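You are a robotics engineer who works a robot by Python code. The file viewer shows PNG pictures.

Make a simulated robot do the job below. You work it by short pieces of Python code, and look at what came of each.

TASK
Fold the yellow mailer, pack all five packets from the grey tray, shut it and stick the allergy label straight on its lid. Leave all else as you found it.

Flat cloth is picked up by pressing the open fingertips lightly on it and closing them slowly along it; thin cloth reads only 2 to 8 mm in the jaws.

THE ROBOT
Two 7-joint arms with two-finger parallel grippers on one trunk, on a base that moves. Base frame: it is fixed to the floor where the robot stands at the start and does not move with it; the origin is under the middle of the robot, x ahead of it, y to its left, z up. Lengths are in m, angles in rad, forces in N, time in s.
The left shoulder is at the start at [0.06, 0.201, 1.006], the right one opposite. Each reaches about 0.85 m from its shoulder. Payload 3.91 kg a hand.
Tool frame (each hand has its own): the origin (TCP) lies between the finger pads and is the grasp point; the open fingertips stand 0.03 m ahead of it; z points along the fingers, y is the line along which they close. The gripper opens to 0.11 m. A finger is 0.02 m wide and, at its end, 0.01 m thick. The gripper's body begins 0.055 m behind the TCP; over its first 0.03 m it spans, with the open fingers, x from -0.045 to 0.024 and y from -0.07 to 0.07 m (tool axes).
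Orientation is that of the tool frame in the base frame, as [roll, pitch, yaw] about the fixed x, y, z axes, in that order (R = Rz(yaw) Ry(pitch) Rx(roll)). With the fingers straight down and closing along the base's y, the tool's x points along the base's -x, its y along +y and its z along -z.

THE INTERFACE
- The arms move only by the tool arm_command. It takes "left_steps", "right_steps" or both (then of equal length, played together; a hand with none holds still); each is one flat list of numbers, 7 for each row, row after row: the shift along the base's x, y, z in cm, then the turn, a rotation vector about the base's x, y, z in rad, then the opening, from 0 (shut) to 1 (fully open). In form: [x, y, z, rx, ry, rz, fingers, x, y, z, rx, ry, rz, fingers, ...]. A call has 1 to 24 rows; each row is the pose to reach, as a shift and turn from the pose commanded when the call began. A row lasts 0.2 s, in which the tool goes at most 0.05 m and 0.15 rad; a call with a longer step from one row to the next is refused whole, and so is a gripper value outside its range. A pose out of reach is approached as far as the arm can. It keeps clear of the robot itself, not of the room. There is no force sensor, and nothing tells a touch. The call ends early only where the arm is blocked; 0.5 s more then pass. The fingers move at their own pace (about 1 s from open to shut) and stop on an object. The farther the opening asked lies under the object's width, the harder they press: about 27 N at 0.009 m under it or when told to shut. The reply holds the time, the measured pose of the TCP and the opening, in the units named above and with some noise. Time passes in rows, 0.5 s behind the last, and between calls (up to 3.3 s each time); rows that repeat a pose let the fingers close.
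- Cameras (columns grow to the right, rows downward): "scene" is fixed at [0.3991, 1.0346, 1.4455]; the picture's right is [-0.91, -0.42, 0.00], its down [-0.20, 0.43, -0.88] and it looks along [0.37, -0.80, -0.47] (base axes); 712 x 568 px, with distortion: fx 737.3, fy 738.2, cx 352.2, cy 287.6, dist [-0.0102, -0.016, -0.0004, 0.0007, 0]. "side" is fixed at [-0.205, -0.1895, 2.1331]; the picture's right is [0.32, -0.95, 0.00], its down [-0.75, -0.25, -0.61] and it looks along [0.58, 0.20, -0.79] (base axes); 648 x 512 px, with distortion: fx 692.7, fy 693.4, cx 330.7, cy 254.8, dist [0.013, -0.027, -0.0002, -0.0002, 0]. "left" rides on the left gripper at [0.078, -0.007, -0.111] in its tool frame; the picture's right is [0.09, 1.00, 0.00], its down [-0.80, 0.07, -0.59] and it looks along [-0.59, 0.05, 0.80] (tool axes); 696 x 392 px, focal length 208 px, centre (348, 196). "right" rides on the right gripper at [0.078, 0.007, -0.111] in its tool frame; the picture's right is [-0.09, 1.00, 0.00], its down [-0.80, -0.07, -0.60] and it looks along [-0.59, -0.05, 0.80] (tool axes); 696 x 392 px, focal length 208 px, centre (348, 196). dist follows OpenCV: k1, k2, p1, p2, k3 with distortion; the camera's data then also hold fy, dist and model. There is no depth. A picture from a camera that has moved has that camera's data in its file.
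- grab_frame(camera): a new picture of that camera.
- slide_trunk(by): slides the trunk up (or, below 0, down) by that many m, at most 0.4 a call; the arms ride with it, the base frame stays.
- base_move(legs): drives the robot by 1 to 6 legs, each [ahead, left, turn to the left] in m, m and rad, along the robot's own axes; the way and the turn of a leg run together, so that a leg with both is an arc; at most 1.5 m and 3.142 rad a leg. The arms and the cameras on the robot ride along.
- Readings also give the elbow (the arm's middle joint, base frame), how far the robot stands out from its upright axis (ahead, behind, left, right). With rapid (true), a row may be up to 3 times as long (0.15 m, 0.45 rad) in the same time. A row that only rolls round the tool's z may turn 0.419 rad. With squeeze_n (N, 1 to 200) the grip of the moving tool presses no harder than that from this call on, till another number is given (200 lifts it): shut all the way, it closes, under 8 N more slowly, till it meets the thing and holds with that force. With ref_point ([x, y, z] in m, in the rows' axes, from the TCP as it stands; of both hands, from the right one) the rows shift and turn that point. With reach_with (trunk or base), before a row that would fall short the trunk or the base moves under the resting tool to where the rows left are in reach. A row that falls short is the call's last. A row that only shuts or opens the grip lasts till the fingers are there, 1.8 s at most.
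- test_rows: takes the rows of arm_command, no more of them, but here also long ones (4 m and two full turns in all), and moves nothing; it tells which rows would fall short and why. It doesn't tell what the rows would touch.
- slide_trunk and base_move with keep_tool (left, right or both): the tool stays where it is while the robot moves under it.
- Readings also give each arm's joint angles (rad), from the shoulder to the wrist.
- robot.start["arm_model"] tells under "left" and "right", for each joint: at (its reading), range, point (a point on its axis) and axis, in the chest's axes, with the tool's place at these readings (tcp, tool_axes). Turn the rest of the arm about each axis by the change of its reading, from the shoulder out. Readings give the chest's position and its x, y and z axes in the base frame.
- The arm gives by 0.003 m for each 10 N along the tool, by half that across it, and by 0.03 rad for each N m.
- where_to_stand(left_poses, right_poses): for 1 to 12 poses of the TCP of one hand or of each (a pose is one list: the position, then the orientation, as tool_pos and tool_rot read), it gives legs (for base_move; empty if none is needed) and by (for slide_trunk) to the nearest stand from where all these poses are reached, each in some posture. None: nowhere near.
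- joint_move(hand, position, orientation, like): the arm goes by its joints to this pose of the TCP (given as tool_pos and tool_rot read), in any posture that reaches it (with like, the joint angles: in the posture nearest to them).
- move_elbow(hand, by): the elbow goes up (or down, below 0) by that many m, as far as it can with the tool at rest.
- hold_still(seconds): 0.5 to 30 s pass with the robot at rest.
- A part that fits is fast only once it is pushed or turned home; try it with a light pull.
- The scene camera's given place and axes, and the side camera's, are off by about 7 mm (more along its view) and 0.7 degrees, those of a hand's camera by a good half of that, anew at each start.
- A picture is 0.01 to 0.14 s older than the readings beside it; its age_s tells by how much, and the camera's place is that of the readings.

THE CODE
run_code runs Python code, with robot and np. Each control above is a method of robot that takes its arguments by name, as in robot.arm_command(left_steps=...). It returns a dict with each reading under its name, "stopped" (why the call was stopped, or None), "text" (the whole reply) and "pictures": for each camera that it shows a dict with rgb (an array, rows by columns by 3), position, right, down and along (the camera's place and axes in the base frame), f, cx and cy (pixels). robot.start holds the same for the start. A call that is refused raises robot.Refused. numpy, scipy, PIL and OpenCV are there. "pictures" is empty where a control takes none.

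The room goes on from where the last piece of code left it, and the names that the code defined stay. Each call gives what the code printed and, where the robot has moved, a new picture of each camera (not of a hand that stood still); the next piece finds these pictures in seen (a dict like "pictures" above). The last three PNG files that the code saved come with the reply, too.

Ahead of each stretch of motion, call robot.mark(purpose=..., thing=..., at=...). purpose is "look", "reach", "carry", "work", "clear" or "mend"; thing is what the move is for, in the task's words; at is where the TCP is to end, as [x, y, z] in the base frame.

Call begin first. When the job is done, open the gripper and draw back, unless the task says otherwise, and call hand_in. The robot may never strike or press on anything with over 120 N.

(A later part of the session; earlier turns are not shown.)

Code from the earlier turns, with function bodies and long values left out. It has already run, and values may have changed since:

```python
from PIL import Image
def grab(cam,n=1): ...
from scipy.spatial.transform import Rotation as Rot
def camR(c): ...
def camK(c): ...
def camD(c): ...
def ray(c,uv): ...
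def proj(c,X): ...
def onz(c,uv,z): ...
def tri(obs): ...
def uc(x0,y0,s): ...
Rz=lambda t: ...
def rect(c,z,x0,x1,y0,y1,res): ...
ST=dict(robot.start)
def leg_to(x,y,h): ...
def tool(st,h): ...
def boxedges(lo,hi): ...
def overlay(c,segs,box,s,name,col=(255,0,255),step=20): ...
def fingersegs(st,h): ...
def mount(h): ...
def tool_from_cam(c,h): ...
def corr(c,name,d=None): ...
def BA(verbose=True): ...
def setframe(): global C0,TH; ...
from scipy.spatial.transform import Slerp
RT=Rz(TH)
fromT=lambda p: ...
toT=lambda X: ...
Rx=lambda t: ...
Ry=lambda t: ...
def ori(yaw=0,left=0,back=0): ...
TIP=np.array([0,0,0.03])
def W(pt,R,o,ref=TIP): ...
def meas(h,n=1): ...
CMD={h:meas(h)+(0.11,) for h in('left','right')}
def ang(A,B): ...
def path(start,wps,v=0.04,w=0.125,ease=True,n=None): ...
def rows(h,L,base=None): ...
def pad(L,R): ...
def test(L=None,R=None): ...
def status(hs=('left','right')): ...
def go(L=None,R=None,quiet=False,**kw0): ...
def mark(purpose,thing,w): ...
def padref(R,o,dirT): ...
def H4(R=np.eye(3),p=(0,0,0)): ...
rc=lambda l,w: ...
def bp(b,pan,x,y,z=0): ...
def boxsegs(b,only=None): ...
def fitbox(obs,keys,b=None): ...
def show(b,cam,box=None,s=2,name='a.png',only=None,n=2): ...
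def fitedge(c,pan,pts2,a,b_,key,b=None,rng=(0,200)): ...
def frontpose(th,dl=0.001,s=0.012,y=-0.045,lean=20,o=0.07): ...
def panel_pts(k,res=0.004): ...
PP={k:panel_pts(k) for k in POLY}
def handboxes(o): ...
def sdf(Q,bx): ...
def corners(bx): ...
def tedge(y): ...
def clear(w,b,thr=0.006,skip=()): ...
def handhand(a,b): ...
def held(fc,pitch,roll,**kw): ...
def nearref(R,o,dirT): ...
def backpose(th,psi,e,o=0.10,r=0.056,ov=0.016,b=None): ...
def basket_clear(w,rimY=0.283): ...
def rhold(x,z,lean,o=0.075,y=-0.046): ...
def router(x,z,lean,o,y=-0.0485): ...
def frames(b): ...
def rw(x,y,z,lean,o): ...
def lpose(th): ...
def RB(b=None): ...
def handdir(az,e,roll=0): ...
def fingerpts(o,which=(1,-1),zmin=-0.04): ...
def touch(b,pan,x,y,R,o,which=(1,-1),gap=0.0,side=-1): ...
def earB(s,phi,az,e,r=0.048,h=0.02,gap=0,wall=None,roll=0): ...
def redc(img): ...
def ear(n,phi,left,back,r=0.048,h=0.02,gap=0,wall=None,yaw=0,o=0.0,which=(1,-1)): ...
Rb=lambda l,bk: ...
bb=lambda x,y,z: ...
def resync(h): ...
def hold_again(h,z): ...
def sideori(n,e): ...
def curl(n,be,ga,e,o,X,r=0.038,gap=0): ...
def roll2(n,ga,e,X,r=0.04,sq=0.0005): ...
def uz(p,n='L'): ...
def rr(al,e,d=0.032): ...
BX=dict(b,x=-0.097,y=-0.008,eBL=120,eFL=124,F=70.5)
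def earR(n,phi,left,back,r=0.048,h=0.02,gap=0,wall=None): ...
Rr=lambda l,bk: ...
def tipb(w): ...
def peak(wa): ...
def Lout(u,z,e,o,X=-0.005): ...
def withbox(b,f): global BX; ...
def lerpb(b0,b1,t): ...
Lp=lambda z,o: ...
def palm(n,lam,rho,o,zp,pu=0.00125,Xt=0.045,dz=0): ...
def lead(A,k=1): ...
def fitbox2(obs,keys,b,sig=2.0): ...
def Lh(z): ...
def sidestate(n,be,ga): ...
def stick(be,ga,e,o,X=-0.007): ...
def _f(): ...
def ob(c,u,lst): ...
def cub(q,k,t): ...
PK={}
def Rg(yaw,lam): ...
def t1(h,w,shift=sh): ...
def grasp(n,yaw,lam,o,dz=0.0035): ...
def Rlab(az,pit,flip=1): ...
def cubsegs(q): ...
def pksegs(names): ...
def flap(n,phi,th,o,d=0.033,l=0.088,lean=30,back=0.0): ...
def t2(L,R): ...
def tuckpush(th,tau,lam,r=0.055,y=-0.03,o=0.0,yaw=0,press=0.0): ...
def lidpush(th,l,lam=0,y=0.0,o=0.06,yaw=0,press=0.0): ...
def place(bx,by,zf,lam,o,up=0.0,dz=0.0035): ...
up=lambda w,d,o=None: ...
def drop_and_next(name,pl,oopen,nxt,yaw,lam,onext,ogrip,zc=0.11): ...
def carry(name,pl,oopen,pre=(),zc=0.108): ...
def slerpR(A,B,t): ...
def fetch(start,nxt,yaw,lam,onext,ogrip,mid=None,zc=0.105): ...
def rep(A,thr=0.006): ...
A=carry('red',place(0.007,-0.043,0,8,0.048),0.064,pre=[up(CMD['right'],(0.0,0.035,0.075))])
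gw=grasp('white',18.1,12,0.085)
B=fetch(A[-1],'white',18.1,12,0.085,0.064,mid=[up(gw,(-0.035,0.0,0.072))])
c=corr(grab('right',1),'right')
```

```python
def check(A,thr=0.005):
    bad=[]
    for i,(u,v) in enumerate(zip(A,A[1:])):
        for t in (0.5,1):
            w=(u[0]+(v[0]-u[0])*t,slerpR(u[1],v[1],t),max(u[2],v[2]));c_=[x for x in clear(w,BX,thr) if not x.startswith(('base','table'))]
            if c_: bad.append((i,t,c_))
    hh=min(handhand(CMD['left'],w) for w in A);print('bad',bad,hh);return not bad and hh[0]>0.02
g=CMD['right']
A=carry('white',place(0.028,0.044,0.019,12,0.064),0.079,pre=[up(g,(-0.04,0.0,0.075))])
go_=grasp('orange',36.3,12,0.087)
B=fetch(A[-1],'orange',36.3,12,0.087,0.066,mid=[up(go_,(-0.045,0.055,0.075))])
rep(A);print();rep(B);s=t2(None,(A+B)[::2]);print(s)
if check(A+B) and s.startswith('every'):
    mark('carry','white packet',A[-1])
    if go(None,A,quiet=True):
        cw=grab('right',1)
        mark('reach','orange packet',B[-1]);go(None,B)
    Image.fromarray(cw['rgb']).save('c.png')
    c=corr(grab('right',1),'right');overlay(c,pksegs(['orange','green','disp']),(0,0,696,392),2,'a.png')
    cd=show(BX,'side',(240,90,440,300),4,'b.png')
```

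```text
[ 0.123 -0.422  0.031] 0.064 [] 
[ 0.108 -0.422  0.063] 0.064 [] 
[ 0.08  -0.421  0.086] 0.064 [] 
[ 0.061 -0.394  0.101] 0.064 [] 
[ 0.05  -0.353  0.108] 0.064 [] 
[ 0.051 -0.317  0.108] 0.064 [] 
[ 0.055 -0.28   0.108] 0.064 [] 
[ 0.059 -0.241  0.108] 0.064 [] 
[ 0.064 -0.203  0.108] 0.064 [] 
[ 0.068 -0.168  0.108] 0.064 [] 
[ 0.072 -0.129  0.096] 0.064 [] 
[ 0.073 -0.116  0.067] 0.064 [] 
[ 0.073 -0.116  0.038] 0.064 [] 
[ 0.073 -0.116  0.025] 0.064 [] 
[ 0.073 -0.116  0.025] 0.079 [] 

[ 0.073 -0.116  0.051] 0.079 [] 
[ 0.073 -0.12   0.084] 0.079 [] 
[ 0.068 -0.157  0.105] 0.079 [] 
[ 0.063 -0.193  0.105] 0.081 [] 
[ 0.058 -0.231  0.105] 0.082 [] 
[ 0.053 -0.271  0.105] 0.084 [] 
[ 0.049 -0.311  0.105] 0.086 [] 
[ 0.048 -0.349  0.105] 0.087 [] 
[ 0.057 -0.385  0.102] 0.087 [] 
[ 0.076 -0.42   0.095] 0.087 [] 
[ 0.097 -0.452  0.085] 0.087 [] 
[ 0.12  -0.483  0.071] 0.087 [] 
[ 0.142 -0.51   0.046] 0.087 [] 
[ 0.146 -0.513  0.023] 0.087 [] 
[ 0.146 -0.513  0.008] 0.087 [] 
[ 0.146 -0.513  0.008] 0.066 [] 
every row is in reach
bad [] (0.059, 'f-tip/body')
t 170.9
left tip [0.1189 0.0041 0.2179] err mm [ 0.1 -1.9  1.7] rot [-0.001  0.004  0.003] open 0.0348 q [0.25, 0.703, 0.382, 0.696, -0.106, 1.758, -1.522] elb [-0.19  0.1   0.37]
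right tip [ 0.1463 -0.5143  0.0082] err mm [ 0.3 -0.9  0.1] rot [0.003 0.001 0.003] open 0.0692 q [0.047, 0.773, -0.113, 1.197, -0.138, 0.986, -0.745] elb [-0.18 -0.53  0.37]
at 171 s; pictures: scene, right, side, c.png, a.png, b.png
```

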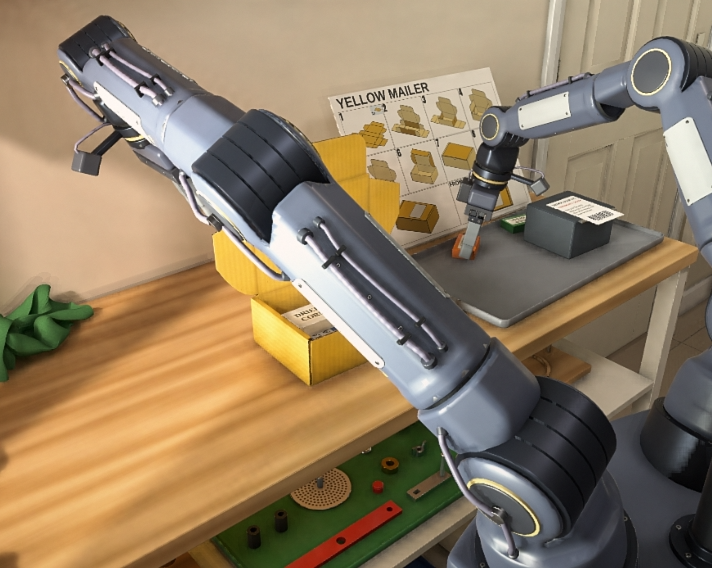

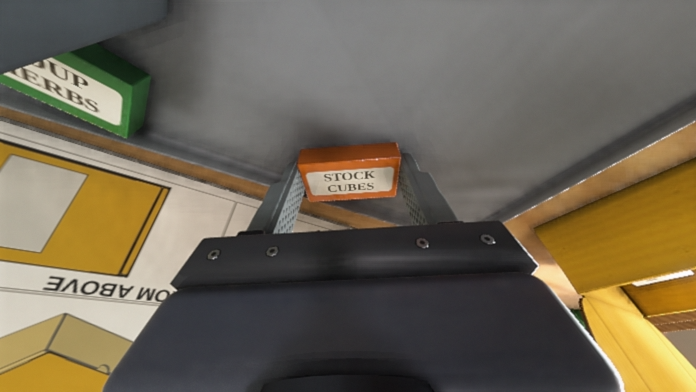

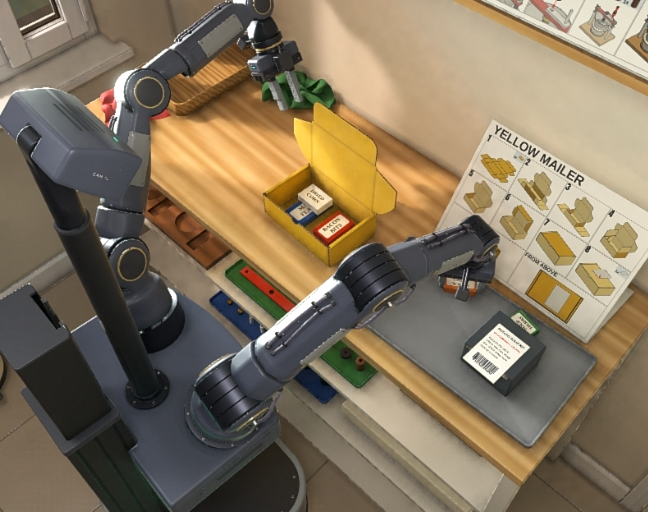

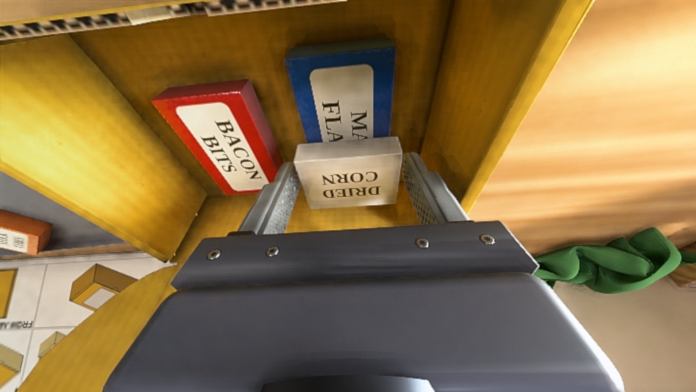

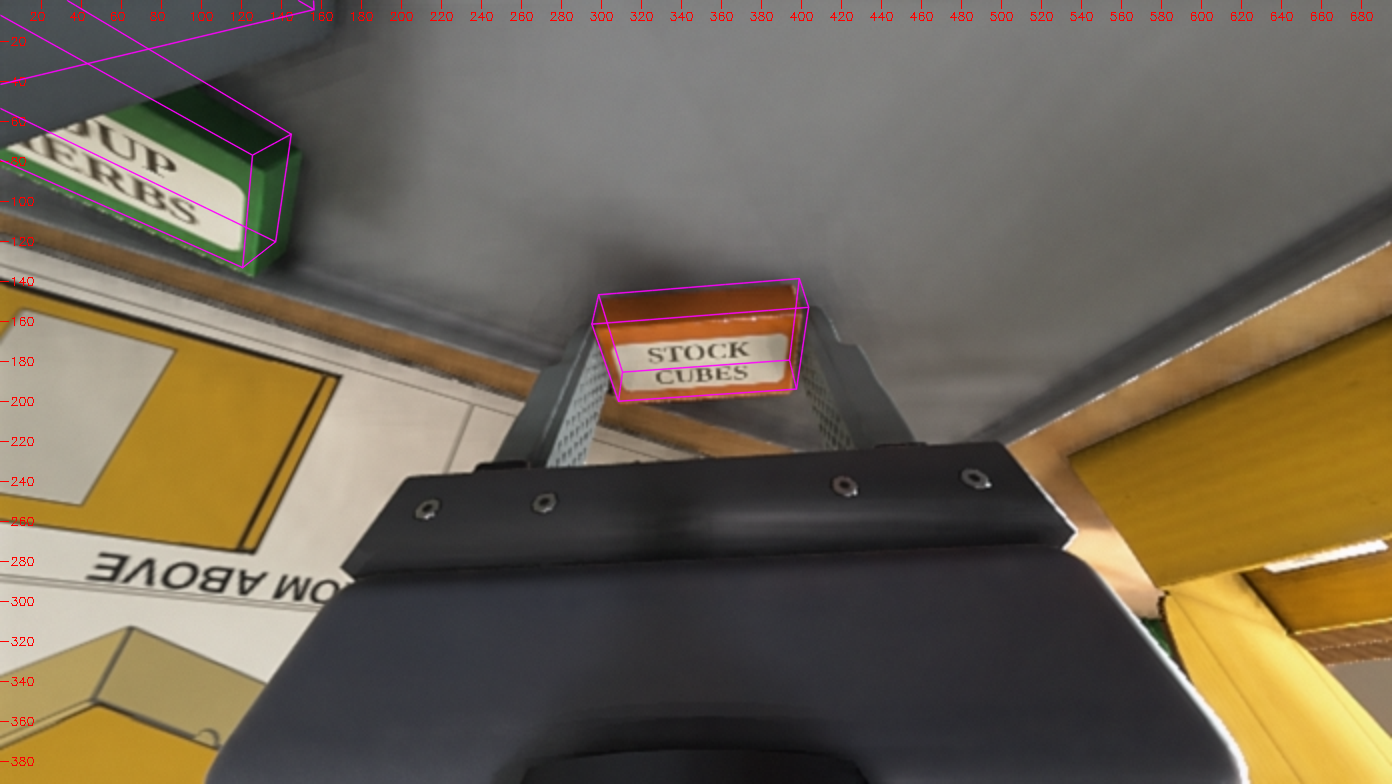

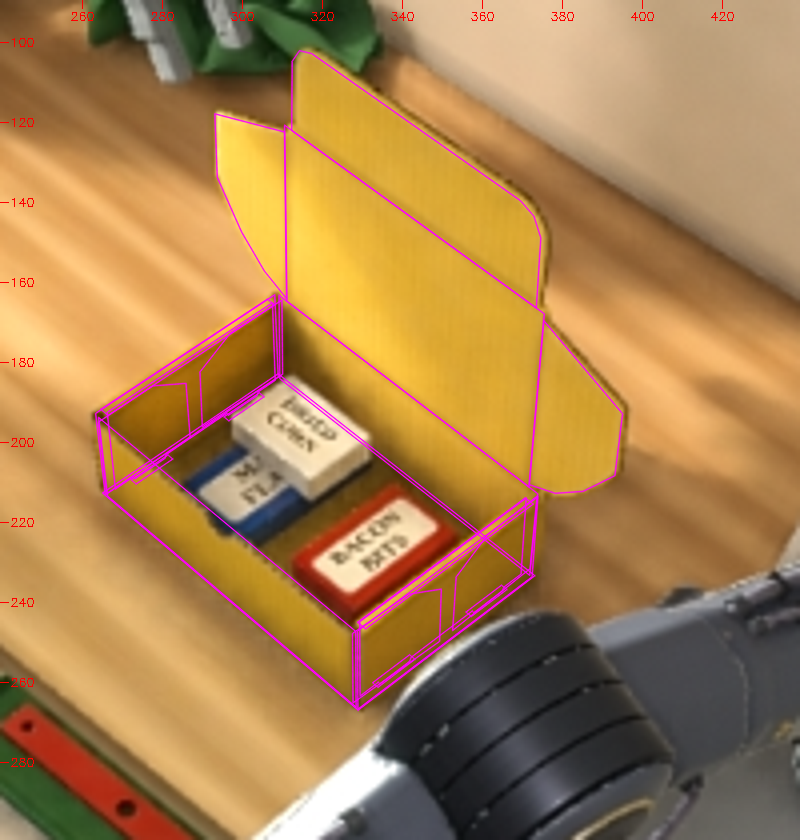

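```python
def hitz(c,uv,z):
    o,d=ray(c,uv);o=toT(o);d=RT.T@d;return o+d*(z-o[2])/d[2]
p1=hitz(c,(131,83),0.0172);p2=hitz(c,(126,137.5),0.0172);p3=hitz(c,(150,74),0.0025)
q=PK['green'];print(p1,p2,p3,cub(q,(-1,1),1),cub(q,(1,1),1))
d=((p1+p3)/2-cub(q,(-1,1),1)+p2-cub(q,(1,1),1))[:2]/2;print(d)
PK['green'][:2]+=d*0.7
g=CMD['right']
A=carry('orange',place(0.027,-0.043,0.018,12,0.066),0.079,pre=[up(g,(-0.045,0.05,0.075))])
gg=grasp('green',-9.8,8,0.079)
B=fetch(A[-1],'green',-9.8,8,0.079,0.054,mid=[W((0.105,-0.48,0.10),gg[1],0.079),W((0.155,-0.62,0.08),gg[1],0.079)])
rep(A);print();rep(B);s=t2(None,(A+B)[::2]);print(s)
def dispclear(w):
    p,R,o=w;best=(9,'')
    G=np.stack(np.meshgrid(np.linspace(-0.03,0.112,20),np.linspace(-0.75,-0.634,16),[0.02,0.05,0.079]),-1).reshape(-1,3);Q=(G-p)@R
    return min((round(float(sdf(Q,bx).min()),3),n) for n,bx in handboxes(o).items())
print([dispclear(w) for w in B[-9:]]);okc=check(A+B)
```

```text
[ 0.1471 -0.6397  0.0172] [ 0.1865 -0.6461  0.0172] [ 0.148  -0.6395  0.0025] [ 0.1451 -0.6414  0.0173] [ 0.1845 -0.6482  0.0173]
[0.0023 0.0019]
[ 0.146 -0.513  0.033] 0.066 [] 
[ 0.133 -0.5    0.061] 0.066 [] 
[ 0.105 -0.469  0.081] 0.066 [] 
[ 0.086 -0.44   0.092] 0.066 [] 
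[ 0.067 -0.409  0.101] 0.066 [] 
[ 0.053 -0.376  0.107] 0.066 [] 
[ 0.05  -0.341  0.108] 0.066 [] 
[ 0.057 -0.301  0.108] 0.066 [] 
[ 0.066 -0.261  0.108] 0.066 [] 
[ 0.071 -0.221  0.099] 0.066 [] 
[ 0.072 -0.204  0.069] 0.066 [] 
[ 0.072 -0.204  0.038] 0.066 [] 
[ 0.072 -0.204  0.024] 0.066 [] 
[ 0.072 -0.204  0.024] 0.079 [] 

[ 0.072 -0.204  0.049] 0.079 [] 
[ 0.072 -0.206  0.082] 0.079 [] 
[ 0.067 -0.241  0.105] 0.079 [] 
[ 0.06  -0.277  0.105] 0.079 [] 
[ 0.051 -0.316  0.105] 0.079 [] 
[ 0.048 -0.353  0.105] 0.079 [] 
[ 0.058 -0.389  0.104] 0.079 [] 
[ 0.076 -0.423  0.103] 0.079 [] 
[ 0.095 -0.458  0.101] 0.079 [] 
[ 0.11  -0.493  0.099] 0.079 [] 
[ 0.125 -0.53   0.096] 0.079 [] 
[ 0.14  -0.567  0.091] 0.079 [] 
[ 0.151 -0.602  0.085] 0.079 [] 
[ 0.157 -0.635  0.074] 0.079 [] 
[ 0.161 -0.668  0.047] 0.079 [] 
[ 0.161 -0.673  0.022] 0.079 [] 
[ 0.161 -0.673  0.007] 0.079 [] 
[ 0.161 -0.673  0.007] 0.054 [] 
every row is in reach
[(0.093, 'f-tip'), (0.058, 'f-tip'), (0.025, 'f-tip'), (0.021, 'f-tip'), (0.026, 'f-tip'), (0.025, 'f-'), (0.022, 'f-'), (0.01, 'body'), (0.01, 'body')]
bad [] (0.141, 'f-tip/body')
at 171 s; pictures: scene, side
```

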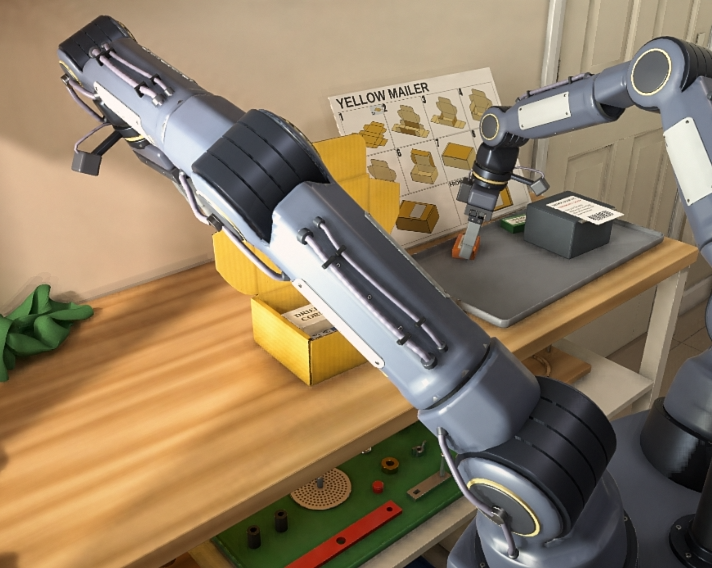

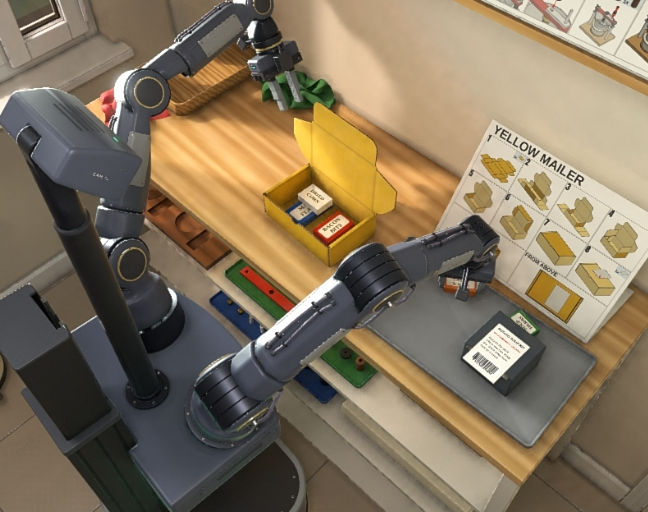

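```python
mark('carry','orange packet',A[-1])
if go(None,A,quiet=True):
    mark('reach','green packet',B[-1]);go(None,B)
clab2=corr(grab('right',3),'right');overlay(clab2,pksegs(['green','disp']),(0,0,696,392),2,'a.png')
cd=show(BX,'side',(240,90,440,300),4,'b.png')
```

```text
t 178.9
left tip [0.1189 0.0038 0.218 ] err mm [ 0.  -2.2  1.9] rot [-0.     0.004  0.003] open 0.0348 q [0.248, 0.703, 0.382, 0.695, -0.106, 1.759, -1.522] elb [-0.19  0.1   0.37]
right tip [ 0.1588 -0.6732  0.0081] err mm [-2.5 -0.6  0.7] rot [ 0.001  0.003 -0.001] open 0.0584 q [0.188, 0.904, -0.298, 0.824, -0.066, 1.173, -0.206] elb [-0.15 -0.56  0.32]
at 179 s; pictures: scene, right, side, a.png, b.png
```

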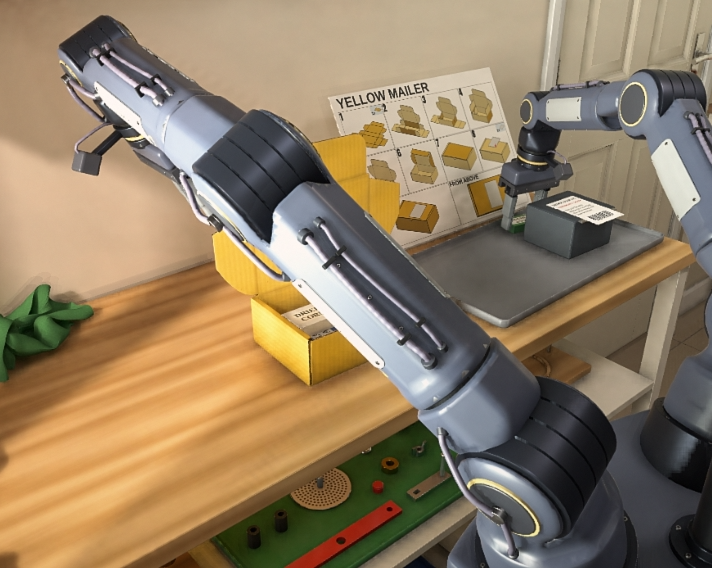

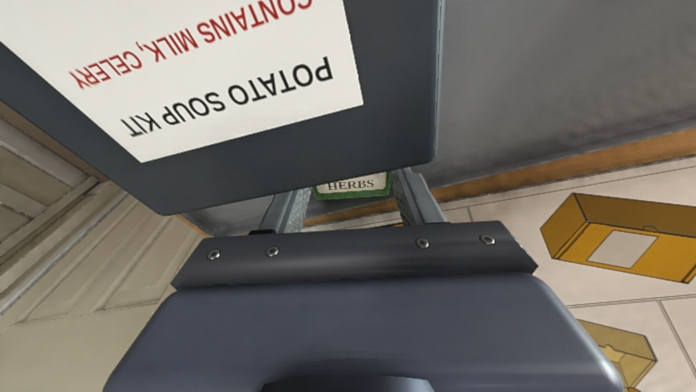

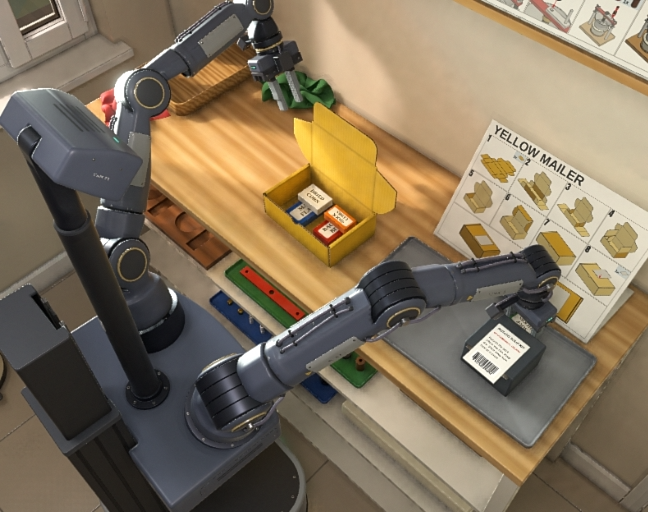

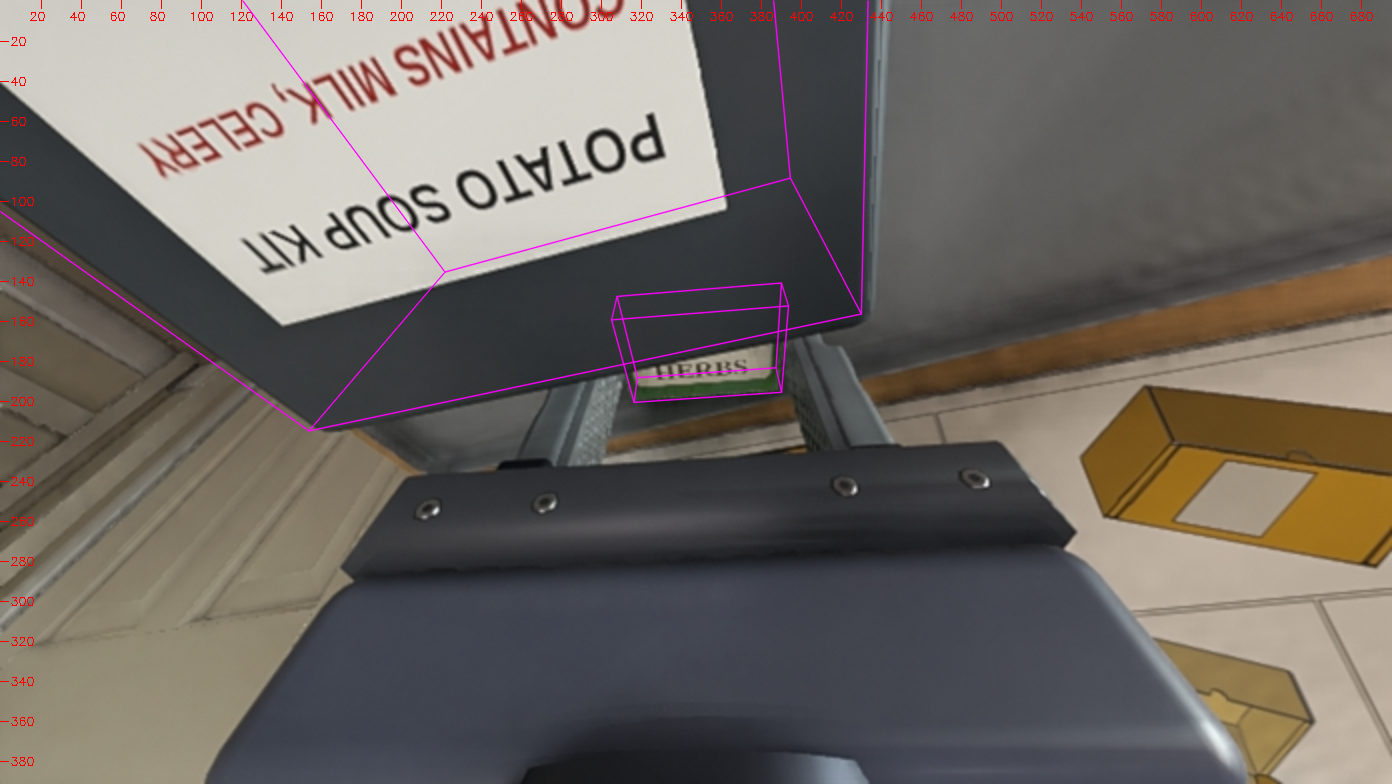

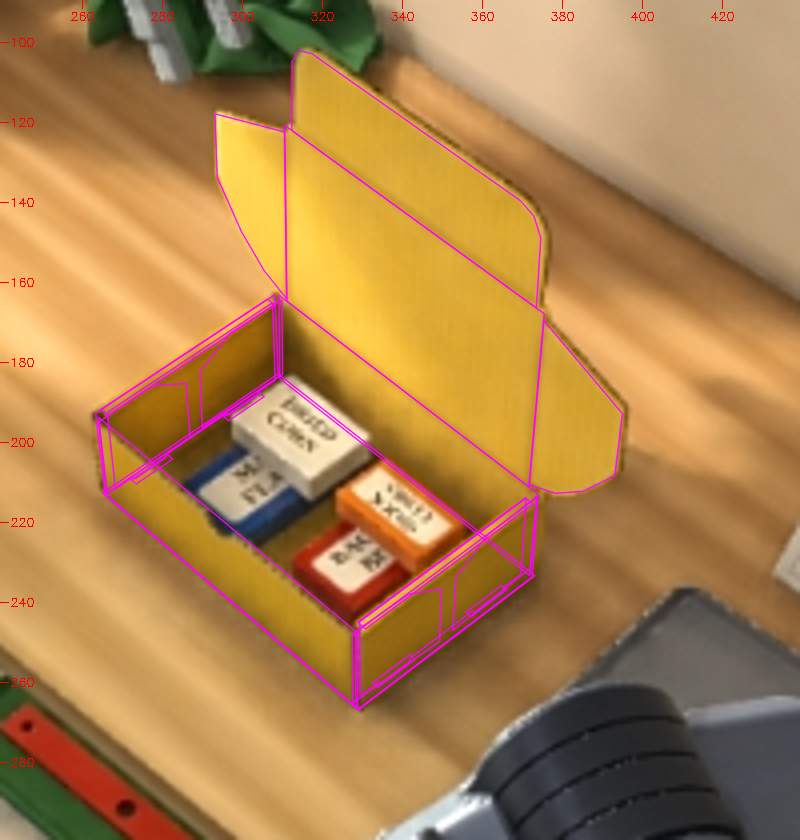

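```python
g=CMD['right']
A=carry('green',place(-0.019,-0.043,0.018,8,0.054),0.068,pre=[W((0.158,-0.635,0.075),g[1],0.054),W((0.115,-0.50,0.10),g[1],0.054)])
preR=flap('R',0,0,0.035,lean=28,back=0.065)[0]
B=path(A[-1],[up(A[-1],0.06),W(bb(-0.015,-0.08,0.135),RB()@ori(20,left=-6,back=5),0.055),W(bb(0.005,-0.15,0.195),RB()@ori(55,left=-16),0.04),preR])
rep(A);print();rep(B);s=t2(None,(A+B)[::2]);print(s);print([dispclear(w) for w in A[:6]])
if check(A+B) and s.startswith('every'):
    mark('carry','green packet',A[-1])
    if go(None,A,quiet=True):
        cw=grab('right',1)
        mark('reach','dust flap of the mailer',B[-1]);go(None,B)
    Image.fromarray(cw['rgb']).save('c.png')
    cr=show(BX,'right',None,2,'a.png');cd=show(BX,'side',(240,90,440,300),4,'b.png')
```

```text
[ 0.161 -0.673  0.031] 0.054 [] 
[ 0.16  -0.654  0.064] 0.054 [] 
[ 0.156 -0.621  0.08 ] 0.054 [] 
[ 0.146 -0.586  0.089] 0.054 [] 
[ 0.133 -0.548  0.095] 0.054 [] 
[ 0.119 -0.51   0.099] 0.054 [] 
[ 0.105 -0.475  0.102] 0.054 [] 
[ 0.089 -0.439  0.105] 0.054 [] 
[ 0.072 -0.404  0.107] 0.054 [] 
[ 0.057 -0.369  0.108] 0.054 [] 
[ 0.044 -0.332  0.108] 0.054 [] 
[ 0.03  -0.294  0.108] 0.054 [] 
[ 0.022 -0.257  0.108] 0.054 [] 
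[ 0.024 -0.217  0.097] 0.054 [] 
[ 0.026 -0.204  0.067] 0.054 [] 
[ 0.026 -0.204  0.036] 0.054 [] 
[ 0.026 -0.204  0.023] 0.054 [] 
[ 0.026 -0.204  0.023] 0.068 [] 

[ 0.026 -0.204  0.05 ] 0.068 [] 
[ 0.026 -0.203  0.085] 0.068 [] 
[ 0.027 -0.211  0.106] 0.063 [] 
[ 0.028 -0.227  0.123] 0.059 [] 
[ 0.03  -0.242  0.137] 0.055 [] 
[ 0.033 -0.257  0.152] 0.052 [] 
[ 0.036 -0.274  0.165] 0.049 [] 
[ 0.04  -0.29   0.178] 0.046 [] 
[ 0.045 -0.303  0.188] 0.043 [] 
[ 0.051 -0.311  0.196] 0.04 [] 
[ 0.06  -0.316  0.201] 0.039 [] 
[ 0.071 -0.321  0.207] 0.038 [] 
[ 0.085 -0.325  0.211] 0.037 [] 
[ 0.1   -0.327  0.214] 0.036 [] 
[ 0.113 -0.327  0.216] 0.035 [] 
[ 0.119 -0.327  0.216] 0.035 [] 
every row is in reach
[(0.026, 'f-'), (0.029, 'f-'), (0.027, 'f-tip'), (0.024, 'f-tip'), (0.053, 'f-tip'), (0.089, 'f-tip')]
bad [] (0.15, 'f-tip/body')
t 186.8
left tip [0.1189 0.0044 0.2179] err mm [ 0.  -1.6  1.8] rot [-0.001  0.004  0.003] open 0.0348 q [0.25, 0.703, 0.382, 0.698, -0.106, 1.758, -1.524] elb [-0.19  0.1   0.37]
right tip [ 0.1176 -0.3293  0.2165] err mm [-1.3 -2.3  0.3] rot [0.004 0.003 0.001] open 0.0358 q [-0.11, 0.749, 0.206, 0.792, 0.002, 1.585, -1.337] elb [-0.19 -0.5   0.39]
at 187 s; pictures: scene, right, side, c.png, a.png, b.png
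```

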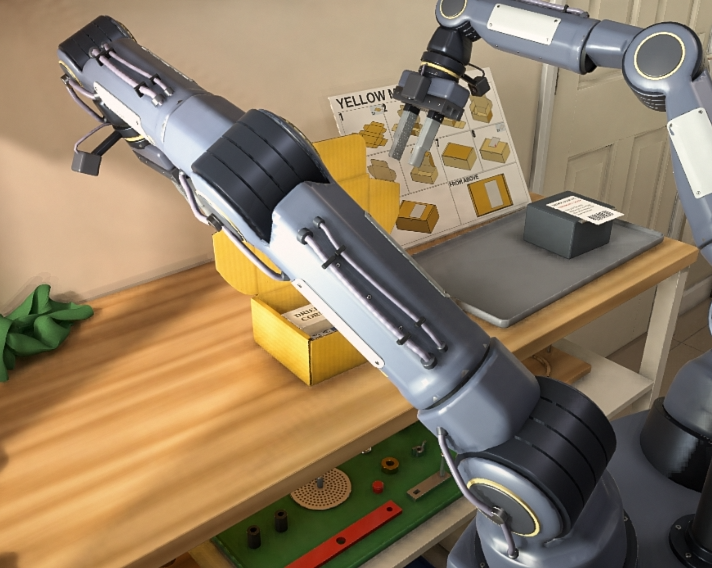

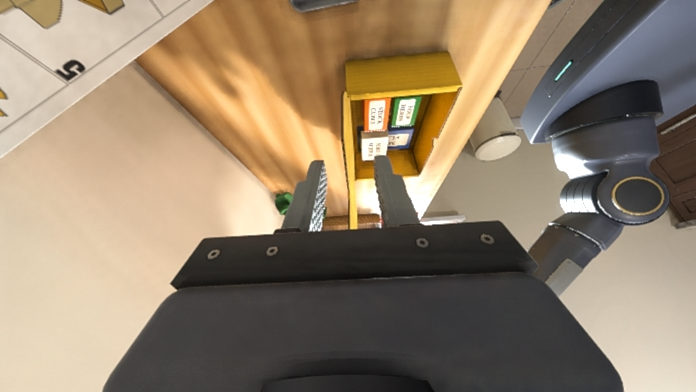

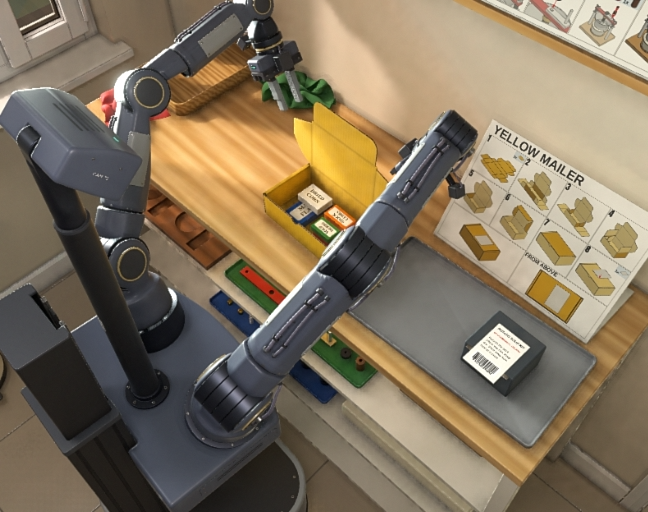

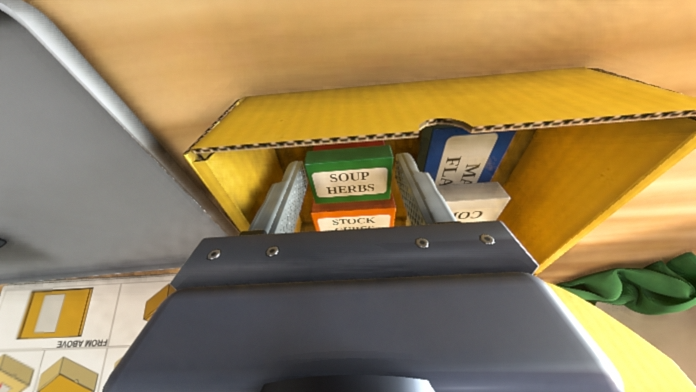

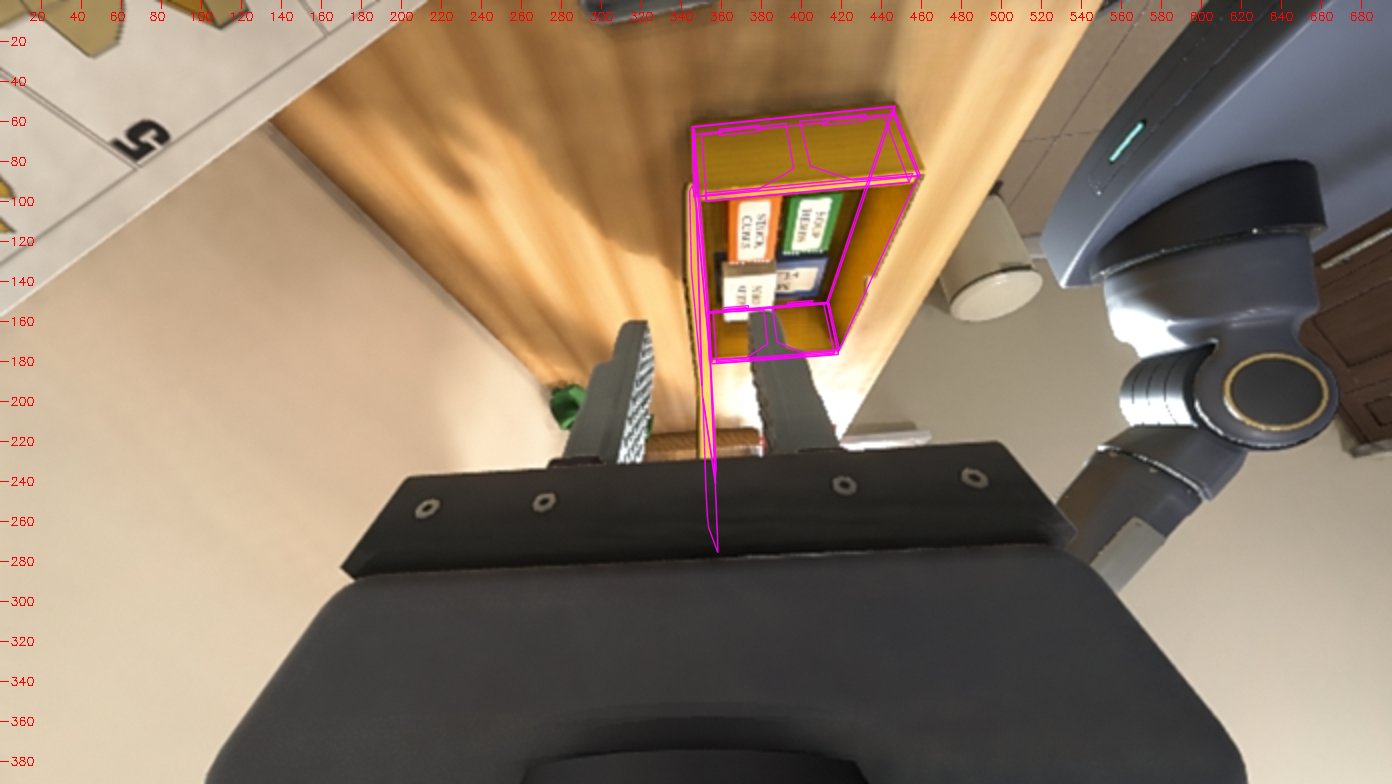

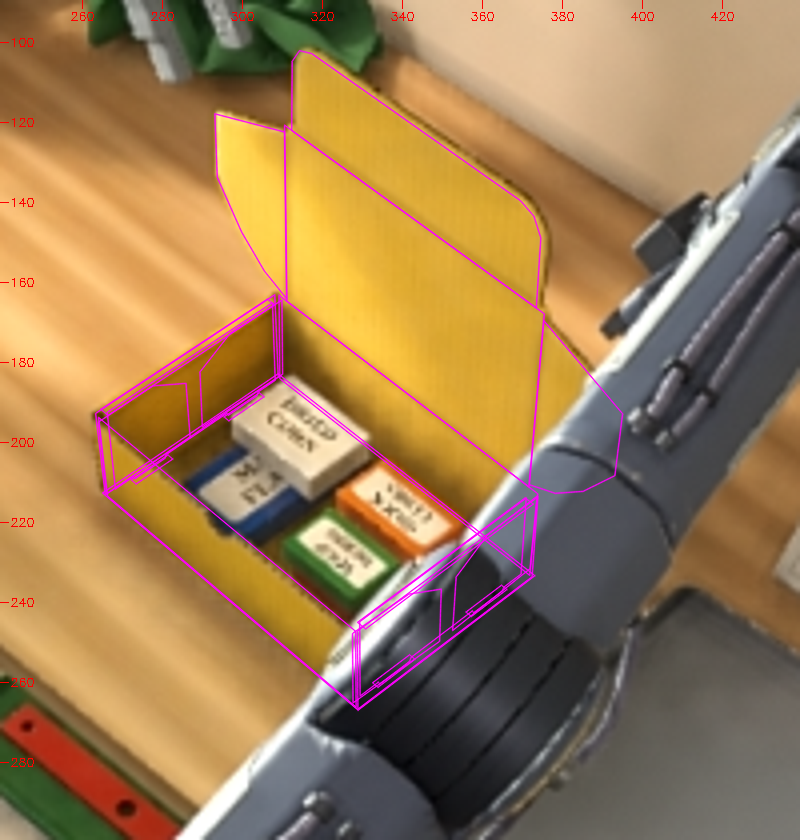

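```python
LEAN=28
seq=[(6*0.6,0)]+[(p,0) for p in np.arange(10,61,7.0)]+[(66,0.5),(73,1.5),(80,3),(86,6),(91,10),(94.5,15),(96,21),(96,27),(96,33),(95.5,39),(95,44),(94.5,47),(94,48)]
FL=[flap('L',p,t,0,lean=LEAN) for p,t in seq];FR=[flap('R',p,t,0,lean=LEAN) for p,t in seq]
gl=flap('L',0,0,0.035,lean=LEAN)[0];gr=flap('R',0,0,0.035,lean=LEAN)[0]
AL=path(CMD['left'],[(gl[0],gl[1],0.025)],v=0.03)+[(gl[0],gl[1],0)];AR=path(CMD['right'],[(gr[0],gr[1],0.025)],v=0.03)+[(gr[0],gr[1],0)]
for (p,t),(l,bl),(r,br) in zip(seq,FL,FR):
    b=dict(bl,dR=p);f=frames(b)
    P=(PP['dL']@f['dL'].T)[:,:3]-bb(0,0,0);m=(P[:,1]>0.105-0.00125)&(P[:,1]<0.1155+0.002)&(P[:,0]<0.072)
    print(p,t,tipb(l),clear(l,b,0.008,skip=('dL',)),clear(r,b,0.008,skip=('dR',)),handhand(l,r),np.round(P[m,2].min(),4) if m.any() else '')
print(np.round(bp(BX,'sL',0.003,0,-0.0025),4))
print(t2((AL+[x[0] for x in FL])[2:],(AR+[x[0] for x in FR])[2:]) if len(AL)+len(FL)-2<=24 else len(AL)+len(FL))
```

```text
3.5999999999999996 0 [0.072 0.136 0.159] [] [] (0.253, 'f-tip/f+tip') 
10.0 0 [0.068 0.135 0.159] [] [] (0.25, 'f-tip/f+tip') 0.0777
17.0 0 [0.064 0.135 0.159] [] [] (0.246, 'f-tip/f+tip') 0.0757
24.0 0 [0.06  0.133 0.159] [] [] (0.242, 'f-tip/f+tip') 0.0747
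31.0 0 [0.057 0.131 0.159] [] [] (0.23, 'body/body') 0.0747
38.0 0 [0.054 0.129 0.159] [] [] (0.21, 'body/body') 0.0747
45.0 0 [0.051 0.126 0.159] [] [] (0.19, 'body/body') 0.0747
52.0 0 [0.048 0.123 0.159] [] [] (0.17, 'body/body') 0.0747
59.0 0 [0.046 0.12  0.159] [] [] (0.151, 'body/body') 0.0737
66 0.5 [0.043 0.116 0.158] [] [] (0.133, 'body/body') 0.0737
73 1.5 [0.04  0.113 0.158] [] [] (0.116, 'body/body') 0.0746
80 3 [0.037 0.109 0.157] [] [] (0.1, 'body/body') 0.0754
86 6 [0.032 0.105 0.155] [] [] (0.088, 'body/body') 0.0773
91 10 [0.026 0.102 0.152] [] [] (0.076, 'body/body') 
94.5 15 [0.019 0.1   0.147] [] [] (0.062, 'body/body') 
96 21 [0.012 0.1   0.141] [] [] (0.057, 'body/body') 
96 27 [0.005 0.1   0.134] [] [] (0.057, 'body/body') 
96 33 [-0.002  0.1    0.127] [] [] (0.057, 'body/body') 
95.5 39 [-0.007  0.1    0.118] [] [] (0.059, 'body/body') 
95 44 [-0.011  0.1    0.111] [] [] (0.061, 'body/body') 
94.5 47 [-0.013  0.1    0.107] [] [] (0.062, 'body/body') 
94 48 [-0.014  0.101  0.105] [] [] (0.064, 'body/body') 
[ 0.045  -0.0502  0.072 ]
27
at 187 s; pictures: none, as the robot has not moved
```

```python
l=[AL[-1]]+[x[0] for x in FL];r=[AR[-1]]+[x[0] for x in FR]
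print(len(l),t2(l,r))
```

```text
23 every row is in reach
at 187 s; pictures: scene, side
```

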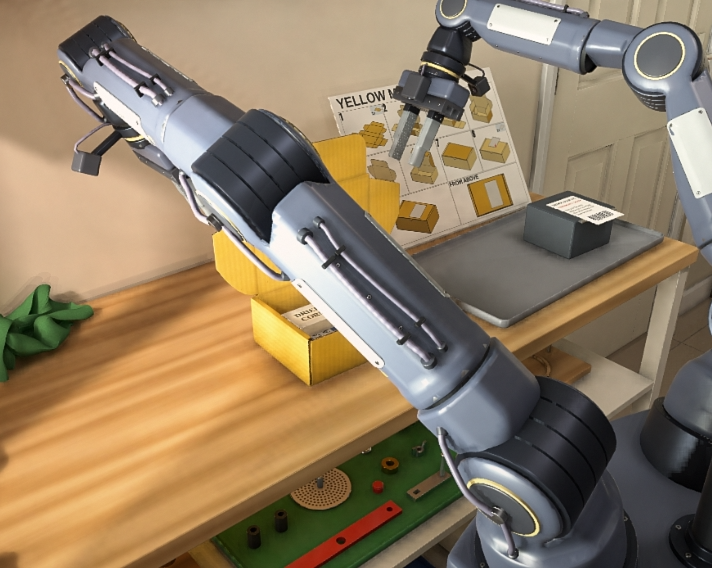

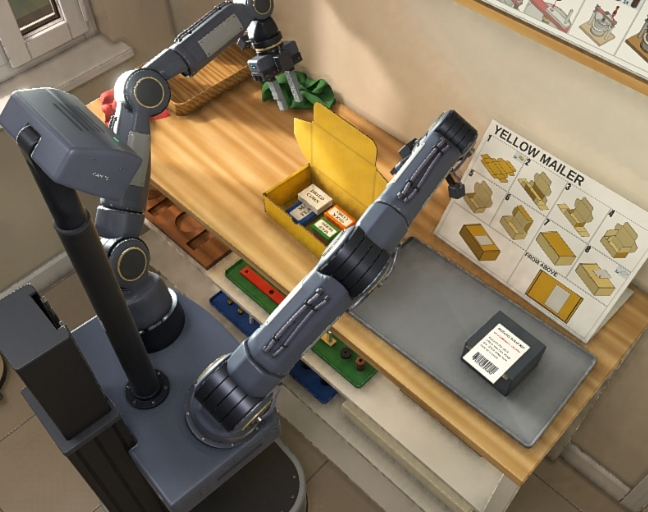

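```python
mark('reach','dust flaps of the mailer',AL[-1])
if go(AL,AR):
    print(ST['left_opening'],ST['right_opening'])
    if 0.0003<ST['left_opening']<0.005 and 0.0003<ST['right_opening']<0.005:
        k=15;mark('work','dust flaps of the mailer',FL[k-1][0])
        go([x[0] for x in FL[:k]],[x[0] for x in FR[:k]])
        b=dict(FL[k-1][1],dR=FL[k-1][1]['dL'])
    else: b=BX
    cr=show(b,'right',None,2,'a.png');cl=show(b,'left',None,2,'b.png');cd=show(b,'side',(240,90,440,300),4,'c.png')
```

```text
t 188.7
left tip [ 0.1202 -0.0249  0.1607] err mm [ 1.3 -0.4  1.9] rot [-0.002 -0.001 -0.   ] open 0.0023 q [0.271, 0.689, 0.382, 0.934, -0.101, 1.536, -1.52] elb [-0.19  0.11  0.37]
right tip [ 0.118  -0.2974  0.1594] err mm [-0.8 -0.9  0.7] rot [-0.001 -0.004  0.002] open 0.0021 q [-0.115, 0.764, 0.206, 0.97, -0.007, 1.388, -1.333] elb [-0.18 -0.5   0.38]
0.0023 0.0021
t 192.2
left tip [ 0.0636 -0.0611  0.1487] err mm [-0.6 -1.   1.5] rot [-0.    -0.002 -0.01 ] open 0.0024 q [-0.422, 0.188, -0.164, 1.984, -1.079, 0.52, 1.073] elb [-0.34  0.06  0.47]
right tip [ 0.0632 -0.2615  0.1474] err mm [-1.1 -0.5  0.1] rot [-0.004  0.001  0.005] open 0.0022 q [-1.208, 0.586, -0.749, 1.798, -0.641, 0.497, 1.065] elb [-0.35 -0.37  0.47]
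at 192 s; pictures: scene, right, left, side, a.png, b.png, c.png
```

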